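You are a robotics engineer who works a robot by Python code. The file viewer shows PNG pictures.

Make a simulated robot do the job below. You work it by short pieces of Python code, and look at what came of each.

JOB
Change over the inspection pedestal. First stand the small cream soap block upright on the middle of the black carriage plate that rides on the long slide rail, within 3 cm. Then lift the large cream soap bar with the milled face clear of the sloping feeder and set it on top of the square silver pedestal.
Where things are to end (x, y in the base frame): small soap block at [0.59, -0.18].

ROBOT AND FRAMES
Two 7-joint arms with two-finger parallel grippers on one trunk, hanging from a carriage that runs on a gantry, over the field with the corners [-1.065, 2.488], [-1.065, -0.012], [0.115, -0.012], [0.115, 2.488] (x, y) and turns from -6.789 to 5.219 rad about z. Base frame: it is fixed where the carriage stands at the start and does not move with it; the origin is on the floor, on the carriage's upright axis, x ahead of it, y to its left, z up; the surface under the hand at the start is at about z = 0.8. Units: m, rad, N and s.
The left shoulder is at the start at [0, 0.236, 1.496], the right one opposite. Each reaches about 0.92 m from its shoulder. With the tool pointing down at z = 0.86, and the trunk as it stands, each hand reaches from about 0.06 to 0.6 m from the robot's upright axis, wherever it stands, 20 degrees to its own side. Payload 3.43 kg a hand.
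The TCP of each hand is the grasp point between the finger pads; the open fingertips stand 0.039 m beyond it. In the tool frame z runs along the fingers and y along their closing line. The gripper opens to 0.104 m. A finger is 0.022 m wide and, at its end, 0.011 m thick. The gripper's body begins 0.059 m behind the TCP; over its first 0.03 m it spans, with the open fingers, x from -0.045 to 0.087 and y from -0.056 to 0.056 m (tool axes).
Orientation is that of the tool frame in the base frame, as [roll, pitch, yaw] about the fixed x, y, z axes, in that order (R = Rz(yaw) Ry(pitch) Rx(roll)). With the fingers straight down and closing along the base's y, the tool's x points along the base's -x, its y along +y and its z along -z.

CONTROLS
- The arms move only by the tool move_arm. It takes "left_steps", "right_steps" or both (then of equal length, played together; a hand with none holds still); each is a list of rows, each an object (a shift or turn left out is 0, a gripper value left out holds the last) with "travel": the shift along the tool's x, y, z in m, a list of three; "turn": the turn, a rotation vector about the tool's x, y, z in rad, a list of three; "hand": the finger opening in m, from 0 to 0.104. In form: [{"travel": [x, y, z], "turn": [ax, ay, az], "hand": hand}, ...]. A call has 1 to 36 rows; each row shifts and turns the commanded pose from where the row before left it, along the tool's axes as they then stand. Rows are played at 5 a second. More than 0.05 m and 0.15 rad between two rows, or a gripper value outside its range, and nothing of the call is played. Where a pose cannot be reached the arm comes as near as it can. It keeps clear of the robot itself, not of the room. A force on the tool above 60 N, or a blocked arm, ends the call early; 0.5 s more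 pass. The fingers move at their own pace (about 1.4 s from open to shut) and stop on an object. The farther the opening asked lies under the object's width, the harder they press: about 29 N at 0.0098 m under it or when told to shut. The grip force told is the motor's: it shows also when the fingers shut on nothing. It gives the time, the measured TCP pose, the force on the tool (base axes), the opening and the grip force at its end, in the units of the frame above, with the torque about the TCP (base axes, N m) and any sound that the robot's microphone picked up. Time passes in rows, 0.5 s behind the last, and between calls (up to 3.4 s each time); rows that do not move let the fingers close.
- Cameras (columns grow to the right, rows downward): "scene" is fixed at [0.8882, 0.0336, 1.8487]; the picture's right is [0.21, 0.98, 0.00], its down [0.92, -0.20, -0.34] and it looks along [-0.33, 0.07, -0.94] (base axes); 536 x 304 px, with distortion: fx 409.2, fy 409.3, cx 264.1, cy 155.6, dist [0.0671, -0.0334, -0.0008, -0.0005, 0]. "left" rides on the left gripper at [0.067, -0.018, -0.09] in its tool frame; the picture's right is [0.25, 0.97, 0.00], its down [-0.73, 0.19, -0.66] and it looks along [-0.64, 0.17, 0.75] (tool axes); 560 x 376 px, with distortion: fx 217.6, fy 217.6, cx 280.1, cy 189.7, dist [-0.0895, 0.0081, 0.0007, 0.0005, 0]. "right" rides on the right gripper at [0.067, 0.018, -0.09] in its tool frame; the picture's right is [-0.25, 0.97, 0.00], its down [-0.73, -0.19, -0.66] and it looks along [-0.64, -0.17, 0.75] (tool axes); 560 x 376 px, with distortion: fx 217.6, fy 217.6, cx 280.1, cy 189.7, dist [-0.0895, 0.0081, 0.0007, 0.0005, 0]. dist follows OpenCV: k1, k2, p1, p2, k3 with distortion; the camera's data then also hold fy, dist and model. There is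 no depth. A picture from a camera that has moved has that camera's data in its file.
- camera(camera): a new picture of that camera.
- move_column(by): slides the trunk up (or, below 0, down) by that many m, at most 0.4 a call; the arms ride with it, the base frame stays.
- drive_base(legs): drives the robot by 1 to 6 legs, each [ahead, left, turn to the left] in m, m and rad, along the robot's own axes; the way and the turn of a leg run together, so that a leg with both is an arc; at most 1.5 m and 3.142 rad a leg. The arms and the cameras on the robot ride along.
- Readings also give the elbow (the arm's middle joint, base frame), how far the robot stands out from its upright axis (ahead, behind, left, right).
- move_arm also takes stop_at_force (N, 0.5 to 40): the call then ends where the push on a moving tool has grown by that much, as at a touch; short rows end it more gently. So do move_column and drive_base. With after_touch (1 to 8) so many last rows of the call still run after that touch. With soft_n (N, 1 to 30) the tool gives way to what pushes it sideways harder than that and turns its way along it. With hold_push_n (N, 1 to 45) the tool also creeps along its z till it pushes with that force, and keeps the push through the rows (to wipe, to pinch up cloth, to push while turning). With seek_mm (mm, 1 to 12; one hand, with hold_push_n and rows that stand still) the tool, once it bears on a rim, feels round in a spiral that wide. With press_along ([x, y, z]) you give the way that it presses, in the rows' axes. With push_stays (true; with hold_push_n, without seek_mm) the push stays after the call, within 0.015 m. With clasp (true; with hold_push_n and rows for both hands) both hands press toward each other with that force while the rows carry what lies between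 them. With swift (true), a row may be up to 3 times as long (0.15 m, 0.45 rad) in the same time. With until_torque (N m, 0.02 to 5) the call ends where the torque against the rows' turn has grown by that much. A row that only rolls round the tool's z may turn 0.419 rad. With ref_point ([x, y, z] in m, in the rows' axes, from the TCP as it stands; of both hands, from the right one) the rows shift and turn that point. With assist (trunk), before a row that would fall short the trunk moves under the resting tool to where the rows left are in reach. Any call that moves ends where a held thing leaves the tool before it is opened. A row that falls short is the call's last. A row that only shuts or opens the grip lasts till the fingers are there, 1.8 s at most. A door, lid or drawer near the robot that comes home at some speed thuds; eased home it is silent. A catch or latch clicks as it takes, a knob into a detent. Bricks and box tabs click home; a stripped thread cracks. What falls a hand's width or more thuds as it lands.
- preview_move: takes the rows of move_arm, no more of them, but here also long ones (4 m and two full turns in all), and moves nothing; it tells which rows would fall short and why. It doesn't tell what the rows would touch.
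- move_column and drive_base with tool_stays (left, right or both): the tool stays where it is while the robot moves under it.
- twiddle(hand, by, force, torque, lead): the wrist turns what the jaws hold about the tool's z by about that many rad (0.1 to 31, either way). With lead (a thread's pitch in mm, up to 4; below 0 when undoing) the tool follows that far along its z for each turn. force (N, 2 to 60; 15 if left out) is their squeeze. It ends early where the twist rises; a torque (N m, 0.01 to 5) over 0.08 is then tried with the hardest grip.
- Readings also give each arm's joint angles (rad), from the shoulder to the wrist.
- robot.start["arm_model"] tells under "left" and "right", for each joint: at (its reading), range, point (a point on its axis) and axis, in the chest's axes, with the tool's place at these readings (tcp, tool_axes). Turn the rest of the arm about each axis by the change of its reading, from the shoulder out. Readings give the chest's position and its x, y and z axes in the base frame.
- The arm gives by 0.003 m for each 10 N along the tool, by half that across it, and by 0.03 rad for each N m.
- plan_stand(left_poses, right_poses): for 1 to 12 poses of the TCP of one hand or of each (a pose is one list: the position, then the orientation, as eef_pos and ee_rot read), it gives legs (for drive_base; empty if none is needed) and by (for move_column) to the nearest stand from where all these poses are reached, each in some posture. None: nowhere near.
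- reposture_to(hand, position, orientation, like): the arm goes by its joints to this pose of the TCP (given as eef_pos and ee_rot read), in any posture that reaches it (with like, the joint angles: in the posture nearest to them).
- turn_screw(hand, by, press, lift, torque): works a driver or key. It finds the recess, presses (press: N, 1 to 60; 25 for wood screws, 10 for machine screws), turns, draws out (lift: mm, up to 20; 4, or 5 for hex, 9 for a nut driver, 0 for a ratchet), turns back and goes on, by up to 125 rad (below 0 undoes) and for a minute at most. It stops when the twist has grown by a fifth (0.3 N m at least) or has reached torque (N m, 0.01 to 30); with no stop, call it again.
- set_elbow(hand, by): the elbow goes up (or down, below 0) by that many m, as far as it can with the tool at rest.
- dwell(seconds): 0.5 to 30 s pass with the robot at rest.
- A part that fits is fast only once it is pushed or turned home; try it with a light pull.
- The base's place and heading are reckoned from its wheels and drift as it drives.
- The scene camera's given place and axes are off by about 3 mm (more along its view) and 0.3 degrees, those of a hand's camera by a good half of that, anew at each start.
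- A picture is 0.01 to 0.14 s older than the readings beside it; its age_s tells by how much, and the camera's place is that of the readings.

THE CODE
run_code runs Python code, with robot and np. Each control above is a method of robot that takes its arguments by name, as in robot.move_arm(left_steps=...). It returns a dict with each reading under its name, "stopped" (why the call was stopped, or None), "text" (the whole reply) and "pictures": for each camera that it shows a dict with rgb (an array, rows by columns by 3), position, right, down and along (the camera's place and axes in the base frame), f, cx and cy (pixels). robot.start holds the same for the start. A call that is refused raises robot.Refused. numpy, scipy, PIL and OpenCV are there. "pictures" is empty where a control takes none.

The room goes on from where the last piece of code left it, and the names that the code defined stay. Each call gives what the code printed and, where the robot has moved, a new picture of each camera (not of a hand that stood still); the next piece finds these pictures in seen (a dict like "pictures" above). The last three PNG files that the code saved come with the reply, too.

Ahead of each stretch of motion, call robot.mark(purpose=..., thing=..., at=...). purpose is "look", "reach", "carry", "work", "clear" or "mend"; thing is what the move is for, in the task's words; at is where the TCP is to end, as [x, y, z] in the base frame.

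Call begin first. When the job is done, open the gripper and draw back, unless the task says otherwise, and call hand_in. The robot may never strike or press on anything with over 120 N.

Request:
begin()

```text
The code runs in /workdir/runs/start0.
time: 0.0
left_eef_pos: [0.5504, 0.3198, 1.168]
left_ee_rot: [3.14, 0.0, 3.141]
left_force: [-0.3, 0.0, 0.0]
left_moment: [-0.03, -0.01, -0.01]
left_gripper_width: 0.104
left_finger_force: 0.1
left_joint angles: [0.148, 0.461, 0.211, 1.361, 1.937, 2.761, 1.789]
left_elbow: [0.2007, 0.2656, 1.2475]
right_eef_pos: [0.4654, -0.1027, 1.1328]
right_ee_rot: [-3.141, -0.001, -3.14]
right_force: [-0.1, 0.0, -0.7]
right_moment: [0.01, 0.02, 0.03]
right_gripper_width: 0.1039
right_finger_force: 0.1
right_joint angles: [-0.279, 0.218, 0.19, 1.649, 1.855, 2.85, 2.135]
right_elbow: [0.1271, -0.1981, 1.2052]
trunk travel left (down, up): [-0.509, 0.131]
robot x, y, heading: [0.0016, 0.0022, -0.001]
stands out: [0.605, 0.094, 0.384, 0.324]
chest position: [-0.0, 0.0003, 1.4961]
chest axes: [[1.0, 0.0, 0.0], [0.0, 1.0, 0.0], [0.0, 0.0, 1.0]]
at 0 s; pictures: scene, right, left
```

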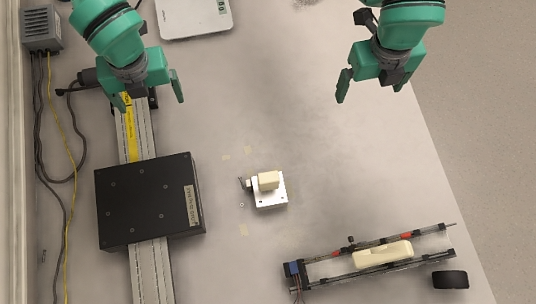

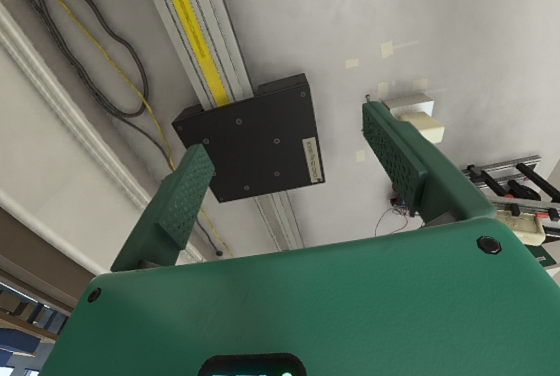

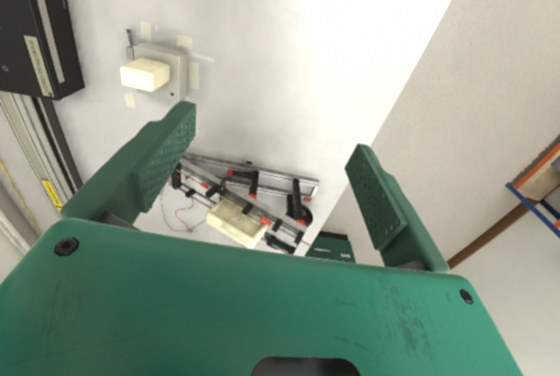

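```python
from PIL import Image
import cv2
S=robot.start
print(S.keys())
for k,p in S['pictures'].items():
    print(k,{a:b for a,b in p.items() if a!='rgb'})
print(S['arm_model'])
def crop(p,x0,y0,x1,y1,s,name):
    im=Image.fromarray(p['rgb'] if isinstance(p,dict) else p).crop((x0,y0,x1,y1)).resize(((x1-x0)*s,(y1-y0)*s),Image.BICUBIC); im.save(name)
P=S['pictures']
crop(P['scene'],220,150,480,304,5,'a.png')
crop(P['left'],100,10,340,270,5,'b.png')
crop(P['right'],340,70,560,270,5,'c.png')
```

```text
dict_keys(['stopped', 'text', 'time', 'left_eef_pos', 'left_ee_rot', 'left_force', 'left_moment', 'left_gripper_width', 'left_finger_force', 'left_joint angles', 'left_elbow', 'right_eef_pos', 'right_ee_rot', 'right_force', 'right_moment', 'right_gripper_width', 'right_finger_force', 'right_joint angles', 'right_elbow', 'trunk travel left (down, up)', 'robot x, y, heading', 'stands out', 'chest position', 'chest axes', 'pictures', 'arm_model'])
scene {'position': array([0.8882, 0.0336, 1.8487]), 'right': array([0.2091, 0.9779, 0.    ]), 'down': array([ 0.919 , -0.1965, -0.3417]), 'along': array([-0.3342,  0.0714, -0.9398]), 'f': 409.2, 'cx': 264.1, 'cy': 155.6, 'fy': 409.3, 'dist': array([ 0.0671, -0.0334, -0.0008, -0.0005,  0.    ]), 'model': 'radial', 'age_s': 0.105}
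right {'position': array([ 0.3982, -0.0851,  1.2232]), 'right': array([2.536e-01, 9.674e-01, 8.000e-04]), 'down': array([ 0.7278, -0.1914,  0.6585]), 'along': array([ 0.6372, -0.1664, -0.7526]), 'f': 217.6, 'cx': 280.1, 'cy': 189.7, 'fy': 217.6, 'dist': array([-0.0895,  0.0081,  0.0007,  0.0005,  0.    ]), 'model': 'radial', 'age_s': 0.024}
left {'position': array([0.4815, 0.2993, 1.2581]), 'right': array([-2.537e-01,  9.672e-01,  3.000e-04]), 'down': array([0.7297, 0.1912, 0.6565]), 'along': array([ 0.6349,  0.1667, -0.7544]), 'f': 217.6, 'cx': 280.1, 'cy': 189.7, 'fy': 217.6, 'dist': array([-0.0895,  0.0081,  0.0007,  0.0005,  0.    ]), 'model': 'radial', 'age_s': 0.039}
{'left': {'at': [0.14888, 0.45989, 0.21206, 1.36118, 1.93801, 2.76146, 1.78896], 'range': [[-1.8675, 1.8675], [-1.15192, 2.16421], [-0.45379, 1.65806], [0.03491, 2.56563], [-2.86234, 2.86234], [-2.86234, 2.86234], [-3.00197, 3.00197]], 'point': [[0.0, 0.2359, 0.1028], [0.0, 0.2359, 0.0], [0.071, 0.2466, -0.1449], [0.1996, 0.2659, -0.2481], [0.3228, 0.2843, -0.2279], [0.5494, 0.3183, -0.1136], [0.5494, 0.3184, -0.1836]], 'axis': [[0.0, 0.0, 1.0], [0.1484, -0.9889, 0.0], [0.1484, -0.9889, 0.0], [0.1484, -0.9889, 0.0], [-0.8851, -0.1328, -0.4461], [-0.8454, 0.1875, 0.5002], [0.0, 0.0, 1.0]], 'slides': [False, False, False, False, False, False, False], 'tcp': [0.5494, 0.3184, -0.3281], 'tool_axes': [[-1.0, 0.0002, 0.0], [0.0002, 1.0, 0.0], [0.0, 0.0, -1.0]]}, 'right': {'at': [-0.27908, 0.21747, 0.19059, 1.65021, 1.85598, 2.8503, 2.13524], 'range': [[-1.8675, 1.8675], [-1.15192, 2.16421], [-0.45379, 1.65806], [0.03491, 2.56563], [-2.86234, 2.86234], [-2.86234, 2.86234], [-3.00197, 3.00197]], 'point': [[0.0, -0.2359, 0.1028], [0.0, -0.2359, 0.0], [0.0335, -0.2263, -0.1579], [0.1283, -0.1991, -0.2914], [0.2476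, -0.1649, -0.2681], [0.4651, -0.1026, -0.1482], [0.4651, -0.1026, -0.2182]], 'axis': [[0.0, 0.0, -1.0], [0.2755, -0.9613, 0.0], [0.2755, -0.9613, 0.0], [0.2755, -0.9613, 0.0], [0.8494, 0.2435, 0.4683], [0.7318, 0.4632, -0.5], [0.0003, 0.0, -1.0]], 'slides': [False, False, False, False, False, False, False], 'tcp': [0.4651, -0.1026, -0.3627], 'tool_axes': [[-1.0, 0.0001, -0.0003], [0.0001, 1.0, 0.0], [0.0003, 0.0, -1.0]]}}
at 0 s; pictures: a.png, b.png, c.png
```

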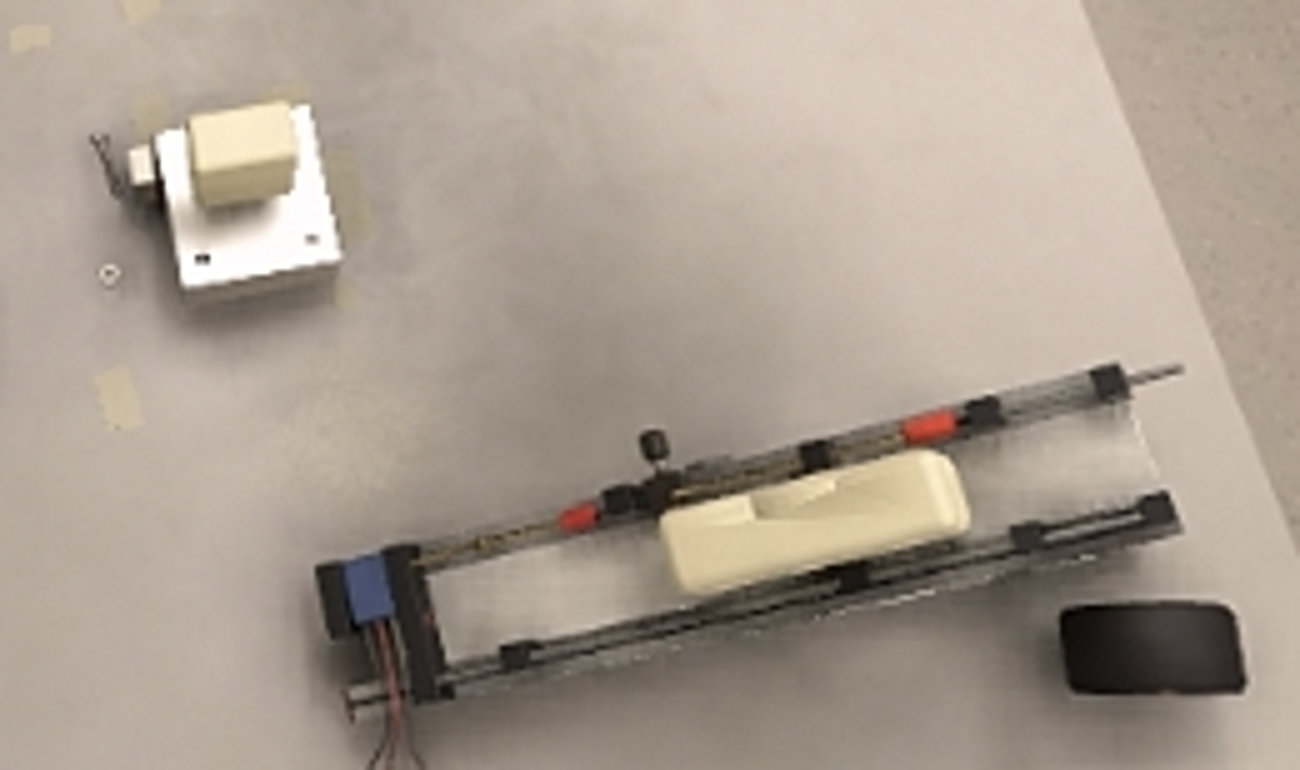

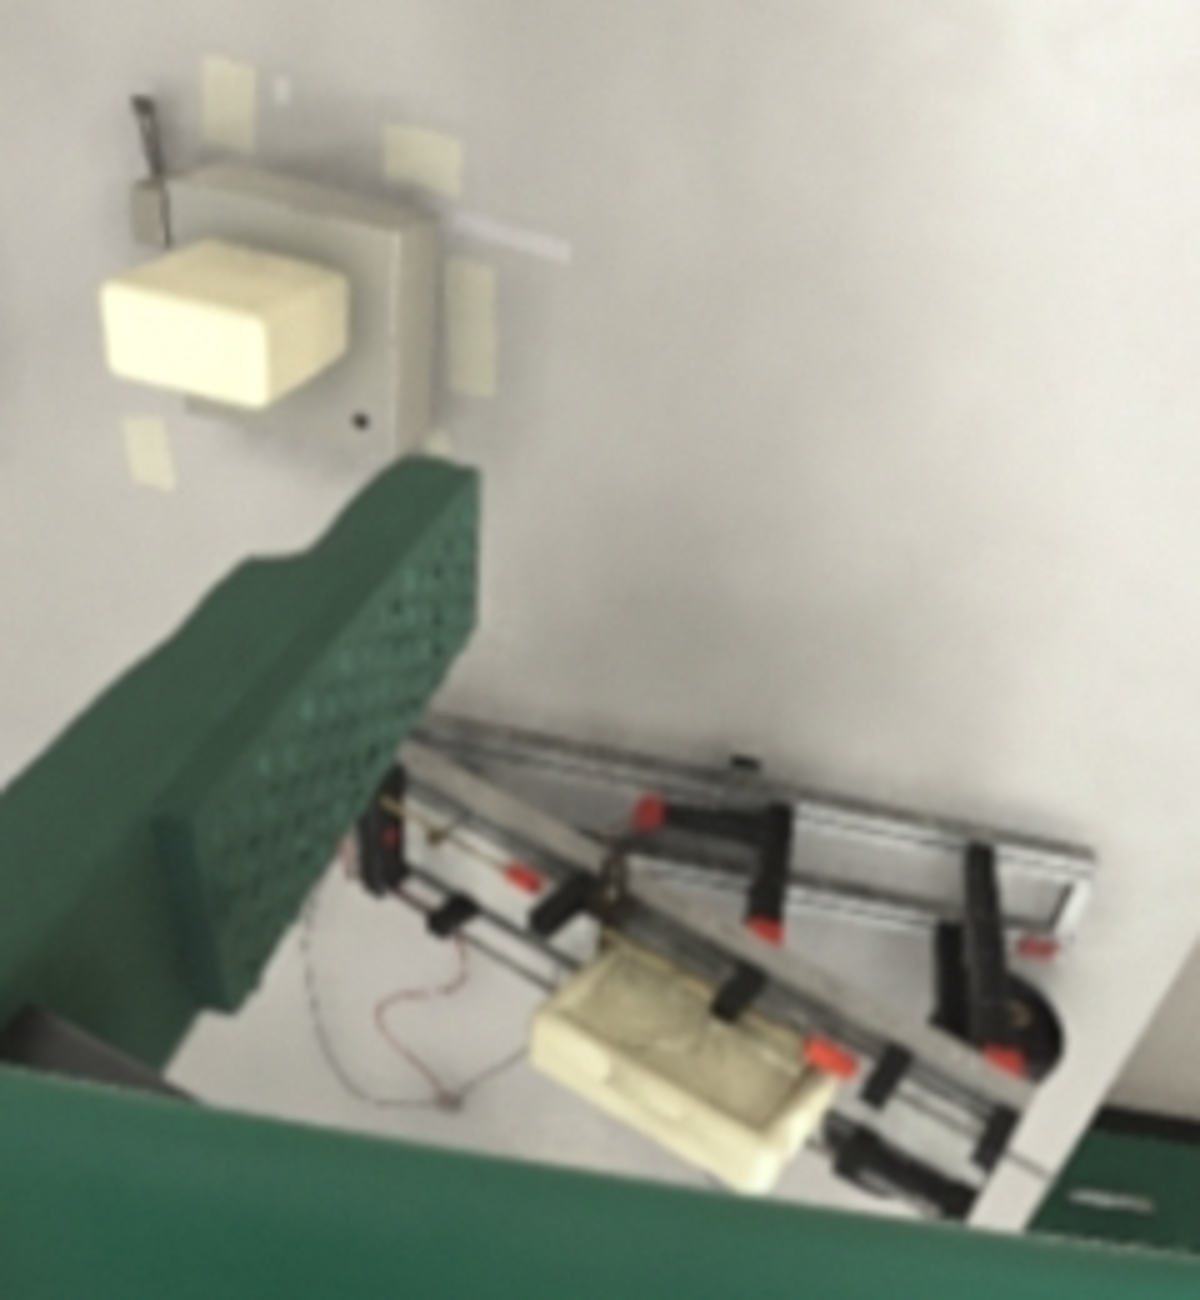

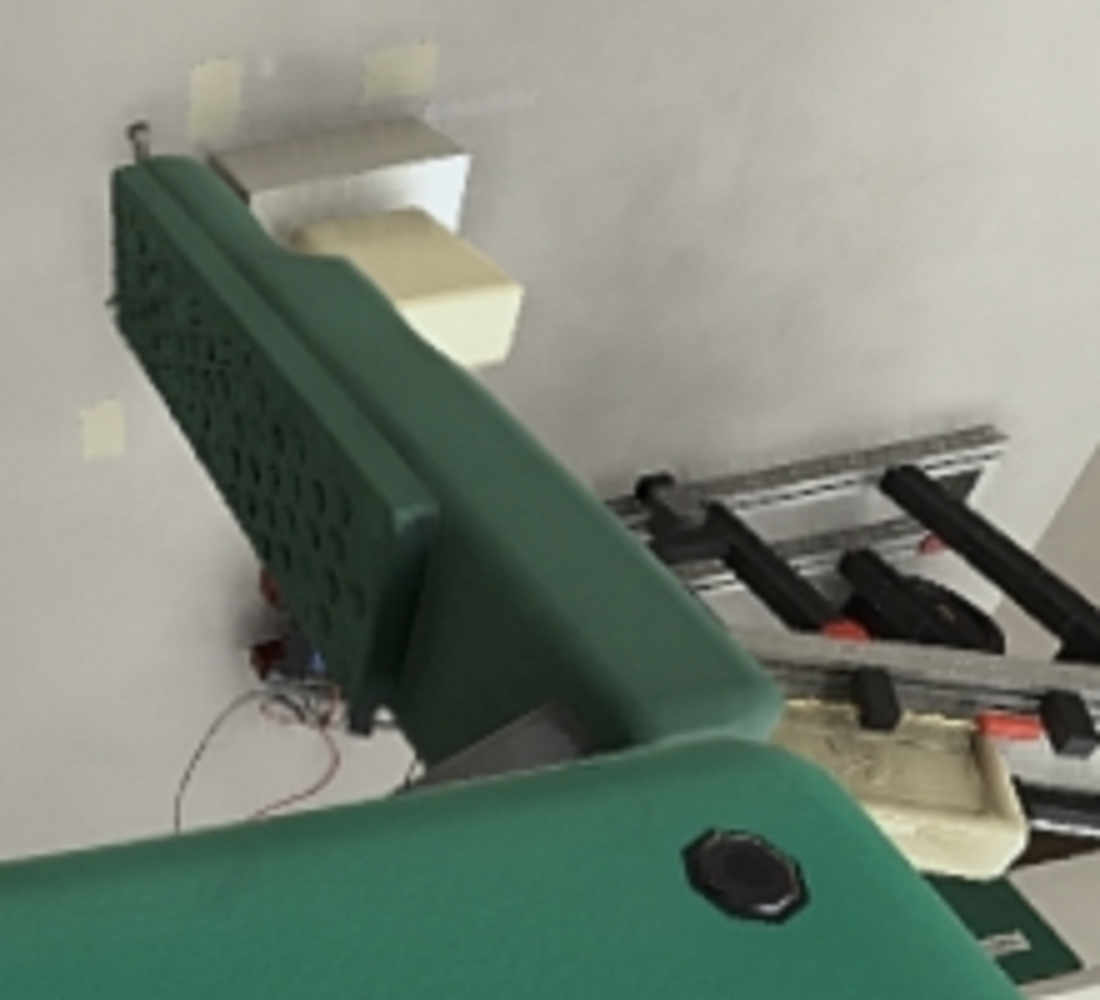

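```python
from scipy.spatial.transform import Rotation as Rot
np.set_printoptions(precision=4,suppress=True)
def K(p): return np.array([[p['f'],0,p['cx']],[0,p.get('fy',p['f']),p['cy']],[0,0,1]])
def Rc(p): return np.array([p['right'],p['down'],p['along']]).T
def ray(p,u,v):
    n=cv2.undistortPointsIter(np.array([[[u,v]]],float),K(p),np.array(p['dist']),None,None,(3,100,1e-9))[0,0]
    d=Rc(p)@np.array([n[0],n[1],1]); return np.array(p['position']),d/np.linalg.norm(d)
def proj(p,X):
    X=np.atleast_2d(np.array(X,float)); Y=(X-p['position'])@Rc(p)
    return cv2.projectPoints(Y,np.zeros(3),np.zeros(3),K(p),np.array(p['dist']))[0][:,0]
def onz(p,u,v,z):
    o,d=ray(p,u,v); return o+d*(z-o[2])/d[2]
def tri(*obs):
    A=np.zeros((3,3));b=np.zeros(3);rs=[]
    for p,u,v in obs:
        o,d=ray(p,u,v);M=np.eye(3)-np.outer(d,d);A+=M;b+=M@o;rs.append((o,M))
    X=np.linalg.solve(A,b)
    return X,np.array([np.linalg.norm(M@(X-o)) for o,M in rs])
def cp(p,x0,y0,s): return lambda u,v:(p,x0+(u+.5)/s-.5,y0+(v+.5)/s-.5)
a=cp(P['scene'],220,150,5); b=cp(P['left'],100,10,5); c=cp(P['right'],340,70,5)
print('block top')
print(tri(a(187,116),b(100,285)))
print(tri(a(288,99),b(266,316),c(524,287)))
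print(tri(a(298,153),b(267,408),c(508,360)))
print(tri(a(197,174),b(108,372)))
print('block bottom', tri(b(348,275),c(420,208)), tri(a(295,190),b(347,338)))
print('ped top')
print(tri(a(309,104),b(397,232),c(470,154)))
print(tri(a(157,133),b(168,185)))
print(tri(a(312,239),b(361,421)))
print('ped bottom', tri(b(440,215),c(417,116)))
print('tape',tri(a(119,398),b(148,452),c(103,429)))
print('red',tri(a(930,426),b(829,1057),c(1008,726)), tri(a(578,517),b(523,877)))
print('black', tri(a(815,452),b(728,1003),c(880,715)),tri(a(985,408),b(880,1093),c(1075,738)))
print('bar', tri(a(662,515),b(535,1015)), tri(a(930,452),b(770,1150)),tri(a(685,593),b(533,1060)),tri(a(955,532),b(755,1195)))
```

```text
block top
(array([0.5958, 0.08  , 0.9124]), array([0.0016, 0.0016]))
(array([0.5968, 0.1307, 0.9134]), array([0.0026, 0.0021, 0.0018]))
(array([0.6241, 0.1297, 0.9143]), array([0.003 , 0.0016, 0.0018]))
(array([0.6237, 0.0782, 0.9106]), array([0.0006, 0.0006]))
block bottom (array([0.5978, 0.1314, 0.8487]), array([0.0005, 0.0005])) (array([0.622 , 0.1278, 0.8407]), array([0.0005, 0.0005]))
ped top
(array([0.5809, 0.1467, 0.8473]), array([0.002 , 0.0015, 0.0013]))
(array([0.5801, 0.0663, 0.8443]), array([0.0015, 0.0015]))
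(array([0.6502, 0.1316, 0.8426]), array([0.0011, 0.0011]))
ped bottom (array([0.5809, 0.1492, 0.8074]), array([0.0005, 0.0005]))
tape (array([0.6999, 0.0227, 0.8034]), array([0.0029, 0.0004, 0.0026]))
red (array([0.8123, 0.356 , 0.9705]), array([0.0006, 0.0007, 0.0009])) (array([0.8135, 0.2149, 0.8974]), array([0.0006, 0.0006]))
black (array([0.8115, 0.3119, 0.9525]), array([0.0011, 0.0009, 0.0011])) (array([0.8117, 0.3763, 0.9836]), array([0.0005, 0.0008, 0.0004]))
bar (array([0.8251, 0.2371, 0.9635]), array([0.0005, 0.0005])) (array([0.8261, 0.3378, 1.0092]), array([0.0004, 0.0004])) (array([0.8571, 0.2372, 0.961 ]), array([0.0002, 0.0002])) (array([0.8579, 0.3372, 1.009 ]), array([0.0004, 0.0004]))
at 0 s; pictures: none, as the robot has not moved
```

```python
crop(P['scene'],80,140,220,260,8,'a.png')
crop(P['right'],160,60,340,220,6,'c.png')
```

```text
at 0 s; pictures: a.png, c.png
```

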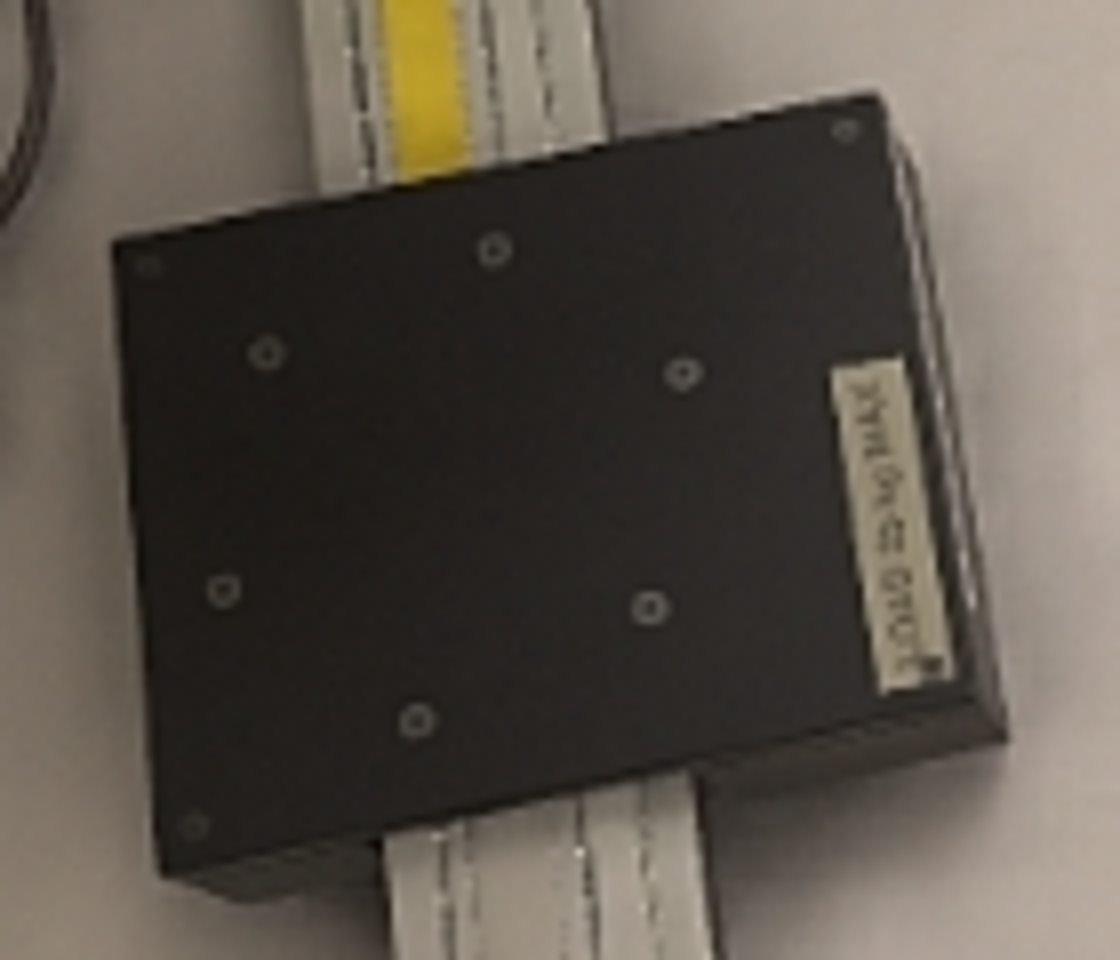

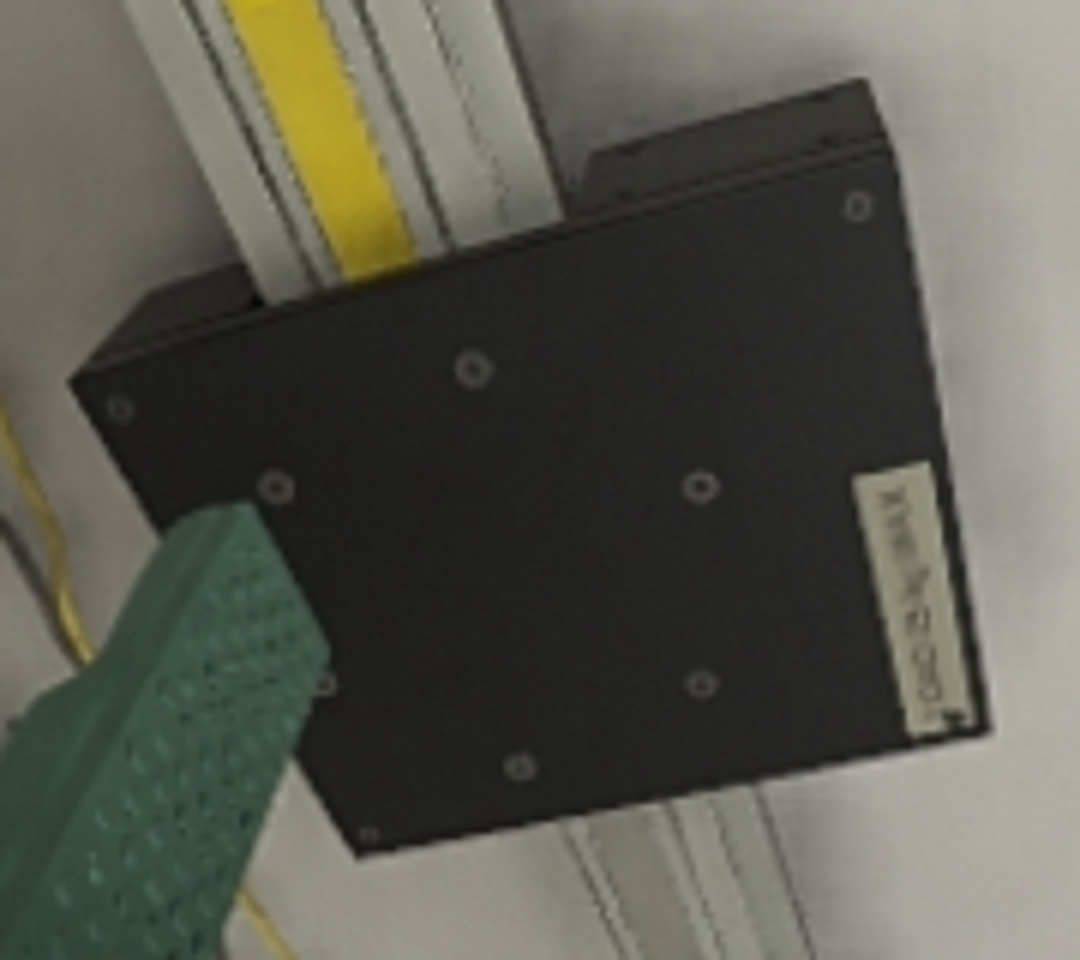

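```python
a2=cp(P['scene'],80,140,8); c2=cp(P['right'],160,60,6)
pts=[]
for u,v in [((494,249),(473,369)),((267,353),(276,487)),((683,372),(701,486)),((649,607),(701,684)),((417,720),(520,767)),((223,590),(320,683)),((846,128),(857,206)),((148,264),(120,408)),((162,876),(358,857)),((972,695),(992,735))]:
    X,e=tri(a2(*u),c2(*v));pts.append(X);print(X,e)
print(np.mean(pts[:6],0))
Rdown=Rot.from_matrix([[-1,0,0],[0,1,0],[0,0,-1]])
def pose(p,R): return list(map(float,p))+list(map(float,R.as_euler('xyz')))
sl=np.radians(25)
for yaw in (90,-90):
  for t0 in (25,12,0):
    R0=Rot.from_euler('z',yaw,degrees=True)*Rdown
    Rg=Rot.from_euler('x',t0,degrees=True)*R0
    Rp=Rot.from_euler('x',t0-25,degrees=True)*R0
    r=robot.plan_stand(left_poses=[pose([0.841,0.285,0.995],Rg),pose([0.841,0.25,1.07],Rg),pose([0.62,0.105,0.925],Rp),pose([0.62,0.105,1.03],Rp)],
                   right_poses=[pose([0.61,0.105,0.905],Rdown),pose([0.61,0.105,1.0],Rdown),pose([0.59,-0.18,0.95],Rdown),pose([0.59,-0.18,1.05],Rdown)])
    print(yaw,t0,r['text'])
```

```text
[ 0.5224 -0.1919  0.8866] [0.0042 0.0042]
[ 0.5413 -0.2622  0.8845] [0.0045 0.0045]
[ 0.573  -0.1409  0.8871] [0.0038 0.0038]
[ 0.6422 -0.1599  0.8861] [0.0038 0.0038]
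[ 0.6613 -0.2296  0.885 ] [0.0039 0.0039]
[ 0.611  -0.2814  0.8837] [0.004 0.004]
[ 0.5059 -0.0818  0.8905] [0.0033 0.0033]
[ 0.5058 -0.2947  0.8841] [0.0048 0.0048]
[ 0.69   -0.3053  0.8812] [0.004 0.004]
[ 0.6875 -0.0712  0.8862] [0.0037 0.0037]
[ 0.5919 -0.211   0.8855]
90 25 legs: [[0.1114, 0.225, 0.0], [0.0, 0.0, -0.524]]
by: -0.2
90 12 legs: [[0.1114, 0.225, 0.0], [0.0, 0.0, -0.524]]
by: -0.3
90 0 legs: [[0.1114, 0.225, 0.0], [0.0, 0.0, -0.524]]
by: -0.3
-90 25 legs: [[0.1114, 0.225, 0.0], [0.0, 0.0, -0.524]]
by: -0.2
-90 12 legs: [[0.1114, 0.225, 0.0], [0.0, 0.0, -0.524]]
by: -0.3
-90 0 legs: [[0.1114, 0.225, 0.0], [0.0, 0.0, -0.524]]
by: -0.3
at 0 s; pictures: scene
```

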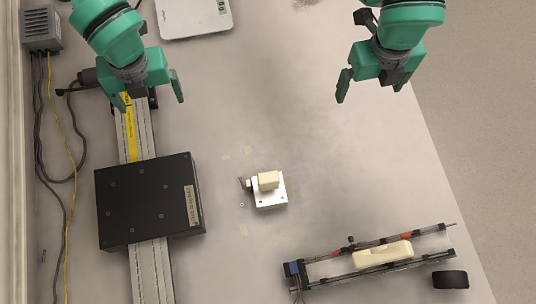

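```python
from scipy.optimize import least_squares
AM=S['arm_model']
def fk(h,q):
    m=AM[h];R=np.eye(3);t=np.zeros(3);pts=[]
    for i in range(7):
        ax=np.array(m['axis'][i]);ax/=np.linalg.norm(ax);p=np.array(m['point'][i])
        pts.append(R@p+t)
        Ri=Rot.from_rotvec(ax*(q[i]-m['at'][i])).as_matrix()
        t=t+R@(p-Ri@p);R=R@Ri
    return R@np.array(m['tcp'])+t,R@np.array(m['tool_axes']).T,np.array(pts)
def ik(h,p,R,stand,q0=None):
    x,y,hd,dz=stand;Rb=Rot.from_euler('z',hd).as_matrix()
    pc=Rb.T@(np.array(p)-[x,y,1.496+dz]);Rt=Rb.T@R.as_matrix()
    rg=np.array(AM[h]['range']);q0=np.array(AM[h]['at'] if q0 is None else q0);q0=np.clip(q0,rg[:,0]+1e-3,rg[:,1]-1e-3)
    def f(q):
        t,Rr,_=fk(h,q);return np.r_[t-pc,0.3*Rot.from_matrix(Rr@Rt.T).as_rotvec(),0.002*(q-q0)]
    s=least_squares(f,q0,bounds=(rg[:,0],rg[:,1]))
    return s.x,np.linalg.norm(s.fun[:6])
Rx=lambda d:Rot.from_euler('x',d,degrees=True);Ry=lambda d:Rot.from_euler('y',d,degrees=True);Rz=lambda d:Rot.from_euler('z',d,degrees=True)
for stand in [(0.113,0.1,-0.55,-0.1),(0.113,0.1,-0.65,-0.1),(0.113,0.15,-0.6,-0.15),(0.113,0.05,-0.8,0.0),(0.113,0.227,-0.524,-0.2)]:
    print(stand)
    for h in ('right','left'):
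      q=None
      for p in ([0.61,0.105,1.0],[0.61,0.105,0.905],[0.59,-0.18,0.95]):
        q,e=ik(h,p,Rdown,stand,q);print('  ',h,p,q.round(2),round(e,4))
    for yaw in (90,-90):
        q=None
        for p,R in (([0.841,0.25,1.07],Rx(25)),([0.841,0.285,0.995],Rx(25)),([0.62,0.105,0.925],Rx(0))):
            q,e=ik('left',p,R*Rz(yaw)*Rdown,stand,q);print('   L',yaw,p,q.round(2),round(e,4))
print(onz(P['scene'],22,150,0.8),onz(P['scene'],27,300,0.8),onz(P['scene'],60,45,0.8))
```

```text
(0.113, 0.1, -0.55, -0.1)
   right [0.61, 0.105, 1.0] [-0.87  0.93 -0.1   0.82  2.46  2.04  2.78] 0.0001
   right [0.61, 0.105, 0.905] [-0.87  1.12 -0.23  0.42  2.69  1.55  3.  ] 0.0037
   right [0.59, -0.18, 0.95] [-0.42  0.63  0.06  0.98  2.45  2.06  2.32] 0.0
   left [0.61, 0.105, 1.0] [0.07 0.03 0.13 1.87 1.94 2.76 2.43] 0.0
   left [0.61, 0.105, 0.905] [ 0.07  0.03 -0.01  1.77  2.34  2.25  2.82] 0.0
   left [0.59, -0.18, 0.95] [-0.35  0.7  -0.23  1.34  2.22  2.43  3.  ] 0.0645
   L 90 [0.841, 0.25, 1.07] [ 0.38  0.77 -0.23  1.52  1.32  2.86  3.  ] 0.1222
   L 90 [0.841, 0.285, 0.995] [ 0.44  0.7  -0.23  1.51  1.37  2.86  3.  ] 0.1413
   L 90 [0.62, 0.105, 0.925] [ 0.4   0.2  -0.23  1.96  1.88  2.86  3.  ] 0.2231
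   L -90 [0.841, 0.25, 1.07] [0.32 0.66 0.24 0.95 1.72 2.48 0.69] 0.0
   L -90 [0.841, 0.285, 0.995] [0.38 0.64 0.13 0.94 1.92 2.21 0.89] 0.0
   L -90 [0.62, 0.105, 0.925] [ 0.08 -0.02  0.17  1.68  2.29  2.31  1.2 ] 0.0
(0.113, 0.1, -0.65, -0.1)
   right [0.61, 0.105, 1.0] [-0.94  1.05 -0.14  0.68  2.51  1.93  2.81] 0.0002
   right [0.61, 0.105, 0.905] [-0.94  1.17 -0.23  0.34  2.71  1.49  3.  ] 0.0142
   right [0.59, -0.18, 0.95] [-0.5   1.55 -0.45  0.03  2.75  1.38  2.6 ] 0.0181
   left [0.61, 0.105, 1.0] [ 0.17 -0.04  0.13  1.95  1.91  2.79  2.39] 0.0
   left [0.61, 0.105, 0.905] [ 0.17 -0.04 -0.01  1.85  2.33  2.26  2.8 ] 0.0
   left [0.59, -0.18, 0.95] [-0.27  0.64 -0.23  1.42  2.18  2.48  3.  ] 0.0569
   L 90 [0.841, 0.25, 1.07] [ 0.49  0.72 -0.23  1.58  1.31  2.86  3.  ] 0.1123
   L 90 [0.841, 0.285, 0.995] [ 0.56  0.65 -0.23  1.56  1.37  2.86  3.  ] 0.1302
   L 90 [0.62, 0.105, 0.925] [ 0.54  0.12 -0.23  2.04  1.9   2.86  3.  ] 0.2163
   L -90 [0.841, 0.25, 1.07] [0.43 0.53 0.35 1.01 1.66 2.55 0.61] 0.0
   L -90 [0.841, 0.285, 0.995] [0.49 0.51 0.22 1.01 1.89 2.26 0.83] 0.0
   L -90 [0.62, 0.105, 0.925] [ 0.18 -0.13  0.23  1.73  2.29  2.31  1.19] 0.0
(0.113, 0.15, -0.6, -0.15)
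   right [0.61, 0.105, 1.0] [-0.83  0.9  -0.05  0.95  2.33  2.26  2.56] 0.0001
   right [0.61, 0.105, 0.905] [-0.83  0.94 -0.16  0.77  2.54  1.89  2.77] 0.0
   right [0.59, -0.18, 0.95] [-0.38  0.76 -0.01  1.01  2.38  2.18  2.16] 0.0
   left [0.61, 0.105, 1.0] [ 0.02 -0.2   0.76  1.5   1.84  2.86  2.43] 0.0001
   left [0.61, 0.105, 0.905] [ 0.02 -0.16  0.5   1.52  2.25  2.37  2.83] 0.0
   left [0.59, -0.18, 0.95] [-0.37  0.81 -0.23  1.29  2.13  2.54  3.  ] 0.0613
   L 90 [0.841, 0.25, 1.07] [ 0.35  0.81 -0.23  1.53  1.26  2.86  3.  ] 0.1254
   L 90 [0.841, 0.285, 0.995] [ 0.42  0.72 -0.23  1.54  1.33  2.86  3.  ] 0.1318
   L 90 [0.62, 0.105, 0.925] [ 0.36  0.22 -0.23  2.02  1.85  2.86  3.  ] 0.2441
   L -90 [0.841, 0.25, 1.07] [0.3  0.61 0.51 0.78 1.57 2.66 0.59] 0.0
   L -90 [0.841, 0.285, 0.995] [0.35 0.56 0.37 0.86 1.79 2.4  0.79] 0.0
   L -90 [0.62, 0.105, 0.925] [ 0.03 -0.06  0.39  1.6   2.16  2.49  1.16] 0.0
(0.113, 0.05, -0.8, 0.0)
   right [0.61, 0.105, 1.0] [-1.11  1.15 -0.23  0.39  2.73  1.47  3.  ] 0.0426
   right [0.61, 0.105, 0.905] [-1.09  1.03 -0.23  0.4   2.83  1.28  3.  ] 0.0809
   right [0.59, -0.18, 0.95] [-0.7   1.09 -0.23  0.33  2.75  1.37  2.65] 0.0196
   left [0.61, 0.105, 1.0] [ 0.48 -0.23  0.04  1.97  2.35  2.23  2.67] 0.0001
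   left [0.61, 0.105, 0.905] [ 0.48 -0.18 -0.06  1.77  2.55  1.86  2.87] 0.0
   left [0.59, -0.18, 0.95] [-0.03  0.4  -0.23  1.51  2.36  2.28  3.  ] 0.0792
   L 90 [0.841, 0.25, 1.07] [ 0.77  0.58 -0.23  1.62  1.39  2.86  3.  ] 0.1235
   L 90 [0.841, 0.285, 0.995] [ 0.83  0.55 -0.23  1.56  1.43  2.86  3.  ] 0.1625
   L 90 [0.62, 0.105, 0.925] [ 0.85  0.04 -0.23  1.96  1.93  2.86  3.  ] 0.1998
   L -90 [0.841, 0.25, 1.07] [0.7  0.42 0.14 1.19 1.9  2.23 0.79] 0.0
   L -90 [0.841, 0.285, 0.995] [0.76 0.46 0.04 1.07 2.08 1.93 0.98] 0.0
   L -90 [0.62, 0.105, 0.925] [ 0.49 -0.2   0.04  1.75  2.52  1.93  1.26] 0.0
(0.113, 0.227, -0.524, -0.2)
   right [0.61, 0.105, 1.0] [-0.66  0.79  0.05  1.14  2.08  2.6   2.21] 0.0
   right [0.61, 0.105, 0.905] [-0.66  0.76 -0.06  1.08  2.35  2.22  2.48] 0.0
   right [0.59, -0.18, 0.95] [-0.2   0.79  0.01  1.05  2.27  2.35  1.94] 0.0
   left [0.61, 0.105, 1.0] [-0.19 -0.02  0.96  1.11  1.84  2.86  2.56] 0.0001
   left [0.61, 0.105, 0.905] [-0.19  0.    0.69  1.21  2.2   2.44  2.91] 0.0
   left [0.59, -0.18, 0.95] [-0.49  1.03 -0.23  1.08  2.13  2.54  3.  ] 0.0971
   L 90 [0.841, 0.25, 1.07] [ 0.15  0.95 -0.23  1.41  1.21  2.86  3.  ] 0.1559
   L 90 [0.841, 0.285, 0.995] [ 0.22  0.84 -0.23  1.45  1.27  2.86  3.  ] 0.1557
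   L 90 [0.62, 0.105, 0.925] [ 0.09  0.43 -0.23  1.87  1.75  2.86  3.  ] 0.285
   L -90 [0.841, 0.25, 1.07] [0.1  0.93 0.38 0.55 1.57 2.68 0.7 ] 0.0
   L -90 [0.841, 0.285, 0.995] [0.15 0.81 0.29 0.68 1.74 2.49 0.84] 0.0
   L -90 [0.62, 0.105, 0.925] [-0.17  0.2   0.36  1.44  2.04  2.64  1.17] 0.0
[ 0.3639 -0.5196  0.8   ] [ 0.754  -0.5118  0.8   ] [ 0.0483 -0.4051  0.8   ]
at 0 s; pictures: none, as the robot has not moved
```

```python
for stand in [(0.11,0.18,-0.5,-0.13),(0.11,0.15,-0.52,-0.13),(0.11,0.18,-0.55,-0.14),(0.11,0.2,-0.55,-0.12)]:
    print(stand)
    q=None
    for p in ([0.61,0.105,1.0],[0.61,0.105,0.905],[0.59,-0.18,0.95],[0.55,-0.18,1.06]):
        q,e=ik('right',p,Rdown,stand,q);print('   R',p,q.round(2),round(e,4))
    q=None
    for p,R in (([0.841,0.25,1.07],Rx(25)),([0.841,0.285,0.995],Rx(25)),([0.75,0.2,1.06],Rx(15)),([0.62,0.105,1.0],Rx(0)),([0.62,0.105,0.925],Rx(0))):
        q,e=ik('left',p,R*Rz(-90)*Rdown,stand,q);print('   L',p,q.round(2),round(e,4))
```

```text
(0.11, 0.18, -0.5, -0.13)
   R [0.61, 0.105, 1.0] [-0.71  0.78 -0.02  1.05  2.31  2.29  2.52] 0.0001
   R [0.61, 0.105, 0.905] [-0.71  0.82 -0.13  0.88  2.52  1.92  2.73] 0.0
   R [0.59, -0.18, 0.95] [-0.25  0.7  -0.02  1.06  2.39  2.15  2.14] 0.0
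   R [0.55, -0.18, 1.06] [-0.23  0.43  0.48  1.11  2.    2.69  1.73] 0.0
   L [0.841, 0.25, 1.07] [0.15 0.88 0.16 0.76 1.72 2.5  0.81] 0.0
   L [0.841, 0.285, 0.995] [0.2  0.83 0.06 0.79 1.9  2.26 0.99] 0.0
   L [0.75, 0.2, 1.06] [0.07 0.35 0.7  0.88 1.67 2.76 0.69] 0.0
   L [0.62, 0.105, 1.0] [-0.12  0.03  0.57  1.39  2.03  2.66  1.08] 0.0
   L [0.62, 0.105, 0.925] [-0.12  0.05  0.41  1.38  2.28  2.33  1.33] 0.0
(0.11, 0.15, -0.52, -0.13)
   R [0.61, 0.105, 1.0] [-0.77  0.84 -0.04  0.99  2.34  2.24  2.6 ] 0.0001
   R [0.61, 0.105, 0.905] [-0.77  0.89 -0.15  0.8   2.55  1.86  2.8 ] 0.0
   R [0.59, -0.18, 0.95] [-0.31  0.68 -0.01  1.06  2.39  2.16  2.18] 0.0
   R [0.55, -0.18, 1.06] [-0.3   0.41  0.5   1.11  1.99  2.7   1.77] 0.0
   L [0.841, 0.25, 1.07] [0.21 0.78 0.24 0.82 1.68 2.54 0.72] 0.0
   L [0.841, 0.285, 0.995] [0.26 0.74 0.13 0.85 1.88 2.28 0.91] 0.0
   L [0.75, 0.2, 1.06] [0.14 0.26 0.79 0.91 1.65 2.78 0.62] 0.0
   L [0.62, 0.105, 1.0] [-0.05 -0.06  0.63  1.44  2.    2.69  1.  ] 0.0
   L [0.62, 0.105, 0.925] [-0.05 -0.04  0.45  1.44  2.27  2.35  1.26] 0.0
(0.11, 0.18, -0.55, -0.14)
   R [0.61, 0.105, 1.0] [-0.75  0.83 -0.03  1.01  2.31  2.28  2.51] 0.0001
   R [0.61, 0.105, 0.905] [-0.75  0.87 -0.14  0.84  2.52  1.91  2.72] 0.0
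   R [0.59, -0.18, 0.95] [-0.29  0.76 -0.03  1.    2.4   2.15  2.14] 0.0
   R [0.55, -0.18, 1.06] [-0.28  0.48  0.47  1.06  2.01  2.69  1.73] 0.0
   L [0.841, 0.25, 1.07] [0.2  0.79 0.28 0.78 1.64 2.59 0.72] 0.0
   L [0.841, 0.285, 0.995] [0.25 0.73 0.17 0.83 1.84 2.34 0.91] 0.0
   L [0.75, 0.2, 1.06] [0.12 0.27 0.85 0.83 1.63 2.8  0.65] 0.0
   L [0.62, 0.105, 1.0] [-0.07 -0.04  0.67  1.38  1.98  2.71  1.03] 0.0
   L [0.62, 0.105, 0.925] [-0.07 -0.02  0.49  1.39  2.25  2.37  1.3 ] 0.0
(0.11, 0.2, -0.55, -0.12)
   R [0.61, 0.105, 1.0] [-0.72  0.81 -0.04  1.01  2.35  2.22  2.52] 0.0001
   R [0.61, 0.105, 0.905] [-0.72  0.87 -0.15  0.81  2.56  1.85  2.73] 0.0
   R [0.59, -0.18, 0.95] [-0.26  0.79 -0.06  0.93  2.45  2.05  2.17] 0.0
   R [0.55, -0.18, 1.06] [-0.24  0.53  0.34  1.1   2.08  2.6   1.77] 0.0
   L [0.841, 0.25, 1.07] [0.17 0.85 0.17 0.78 1.71 2.51 0.83] 0.0
   L [0.841, 0.285, 0.995] [0.22 0.8  0.07 0.81 1.9  2.27 1.01] 0.0
   L [0.75, 0.2, 1.06] [0.09 0.34 0.68 0.91 1.67 2.76 0.72] 0.0
   L [0.62, 0.105, 1.0] [-0.1   0.04  0.53  1.4   2.07  2.61  1.15] 0.0
   L [0.62, 0.105, 0.925] [-0.1   0.06  0.38  1.38  2.31  2.29  1.39] 0.0
at 0 s; pictures: none, as the robot has not moved
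```

```python
th=-0.53
V=np.array([[np.sin(th)/th,-(1-np.cos(th))/th],[(1-np.cos(th))/th,np.sin(th)/th]])
leg=np.linalg.solve(V,[0.107,0.178]);print(leg)
robot.mark(purpose="reach",thing="small cream soap block",at=[0.61,0.105,0.91])
r=robot.drive_base(legs=[[float(leg[0]),float(leg[1]),th]]);print(r['text'])
P1=r['pictures']
if r['stopped'] is None and abs(r['robot x, y, heading'][1]-0.18)<0.04:
    r=robot.move_column(by=-0.13);print(r['text'])
last=r
```

```text
[0.0573 0.2022]
time: 2.2
left_eef_pos: [0.7427, 0.1673, 1.1681]
left_ee_rot: [-3.141, 0.001, 2.601]
left_force: [-0.8, -0.1, 0.0]
left_moment: [0.03, -0.01, 0.0]
left_gripper_width: 0.104
left_finger_force: 0.1
left_joint angles: [0.148, 0.459, 0.213, 1.361, 1.937, 2.761, 1.789]
left_elbow: [0.411, 0.3038, 1.2467]
right_eef_pos: [0.4527, -0.1496, 1.1334]
right_ee_rot: [-3.141, 0.001, 2.603]
right_force: [0.3, -0.8, -0.3]
right_moment: [0.01, 0.0, 0.03]
right_gripper_width: 0.1039
right_finger_force: 0.0
right_joint angles: [-0.279, 0.218, 0.19, 1.649, 1.855, 2.85, 2.135]
right_elbow: [0.1138, -0.0586, 1.2025]
trunk travel left (down, up): [-0.509, 0.131]
robot x, y, heading: [0.1041, 0.1725, -0.538]
stands out: [0.605, 0.094, 0.384, 0.324]
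chest position: [0.1073, 0.1762, 1.4959]
chest axes: [[0.8582, -0.5134, 0.0], [0.5134, 0.8582, 0.0001], [-0.0001, -0.0001, 1.0]]
time: 4.3
left_eef_pos: [0.7412, 0.1675, 1.0378]
left_ee_rot: [-3.141, 0.001, 2.601]
left_force: [0.1, -0.8, 0.4]
left_moment: [0.02, 0.03, 0.02]
left_gripper_width: 0.104
left_finger_force: 0.0
left_joint angles: [0.148, 0.459, 0.209, 1.363, 1.939, 2.761, 1.789]
left_elbow: [0.4139, 0.3028, 1.1205]
right_eef_pos: [0.4533, -0.1506, 1.0034]
right_ee_rot: [-3.141, 0.001, 2.603]
right_force: [-0.8, -0.1, 0.5]
right_moment: [0.01, -0.02, 0.02]
right_gripper_width: 0.1039
right_finger_force: 0.0
right_joint angles: [-0.279, 0.227, 0.169, 1.663, 1.852, 2.854, 2.131]
right_elbow: [0.1141, -0.0588, 1.0745]
trunk travel left (down, up): [-0.379, 0.261]
robot x, y, heading: [0.1043, 0.1728, -0.538]
stands out: [0.605, 0.094, 0.384, 0.324]
chest position: [0.1065, 0.1773, 1.3672]
chest axes: [[0.8579, -0.5138, 0.0], [0.5138, 0.8579, 0.0], [0.0, 0.0, 1.0]]
at 4 s; pictures: scene, right, left
```

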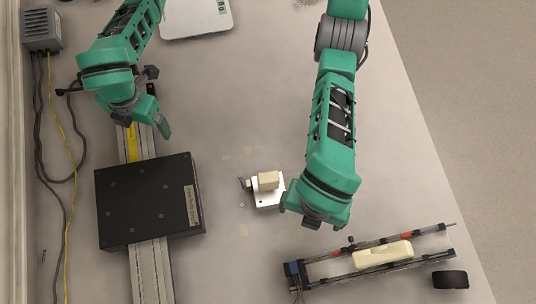

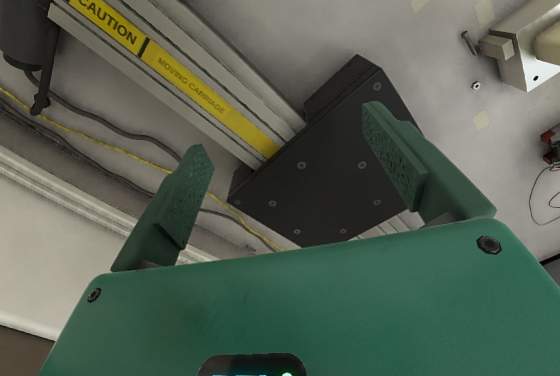

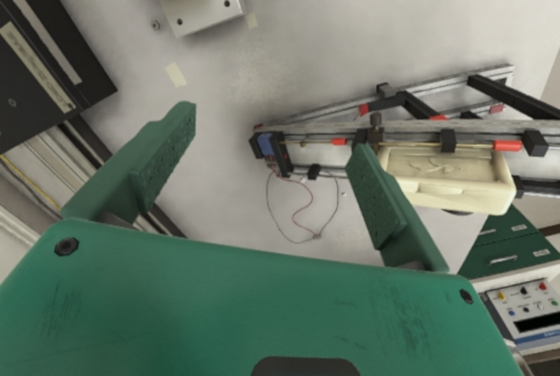

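```python
P2=dict(seen)
crop(P2['left'],340,80,560,240,6,'a.png')
crop(P2['right'],220,40,430,250,5,'c.png')
crop(P2['scene'],335,220,435,285,12,'b.png')
for X in ([0.8123,0.356,0.9705],[0.8135,0.2149,0.8974],[0.6999,0.0227,0.8034],[0.6502,0.1316,0.8426]): print(proj(P2['left'],X))
print(proj(P2['right'],pts))
```

```text
[[504.404  146.3756]]
[[335.8968 142.2666]]
[[173.8595  76.1398]]
[[223.7808   5.4022]]
[[297.1206 167.7582]
 [268.2494 205.2256]
 [358.5344 167.5344]
 [373.6351 204.5817]
 [339.6977 232.9828]
 [293.1767 233.3292]
 [374.0254  89.1778]
 [232.889  204.1364]
 [313.5773 257.0686]
 [448.4025 187.0828]]
at 4 s; pictures: a.png, c.png, b.png
```

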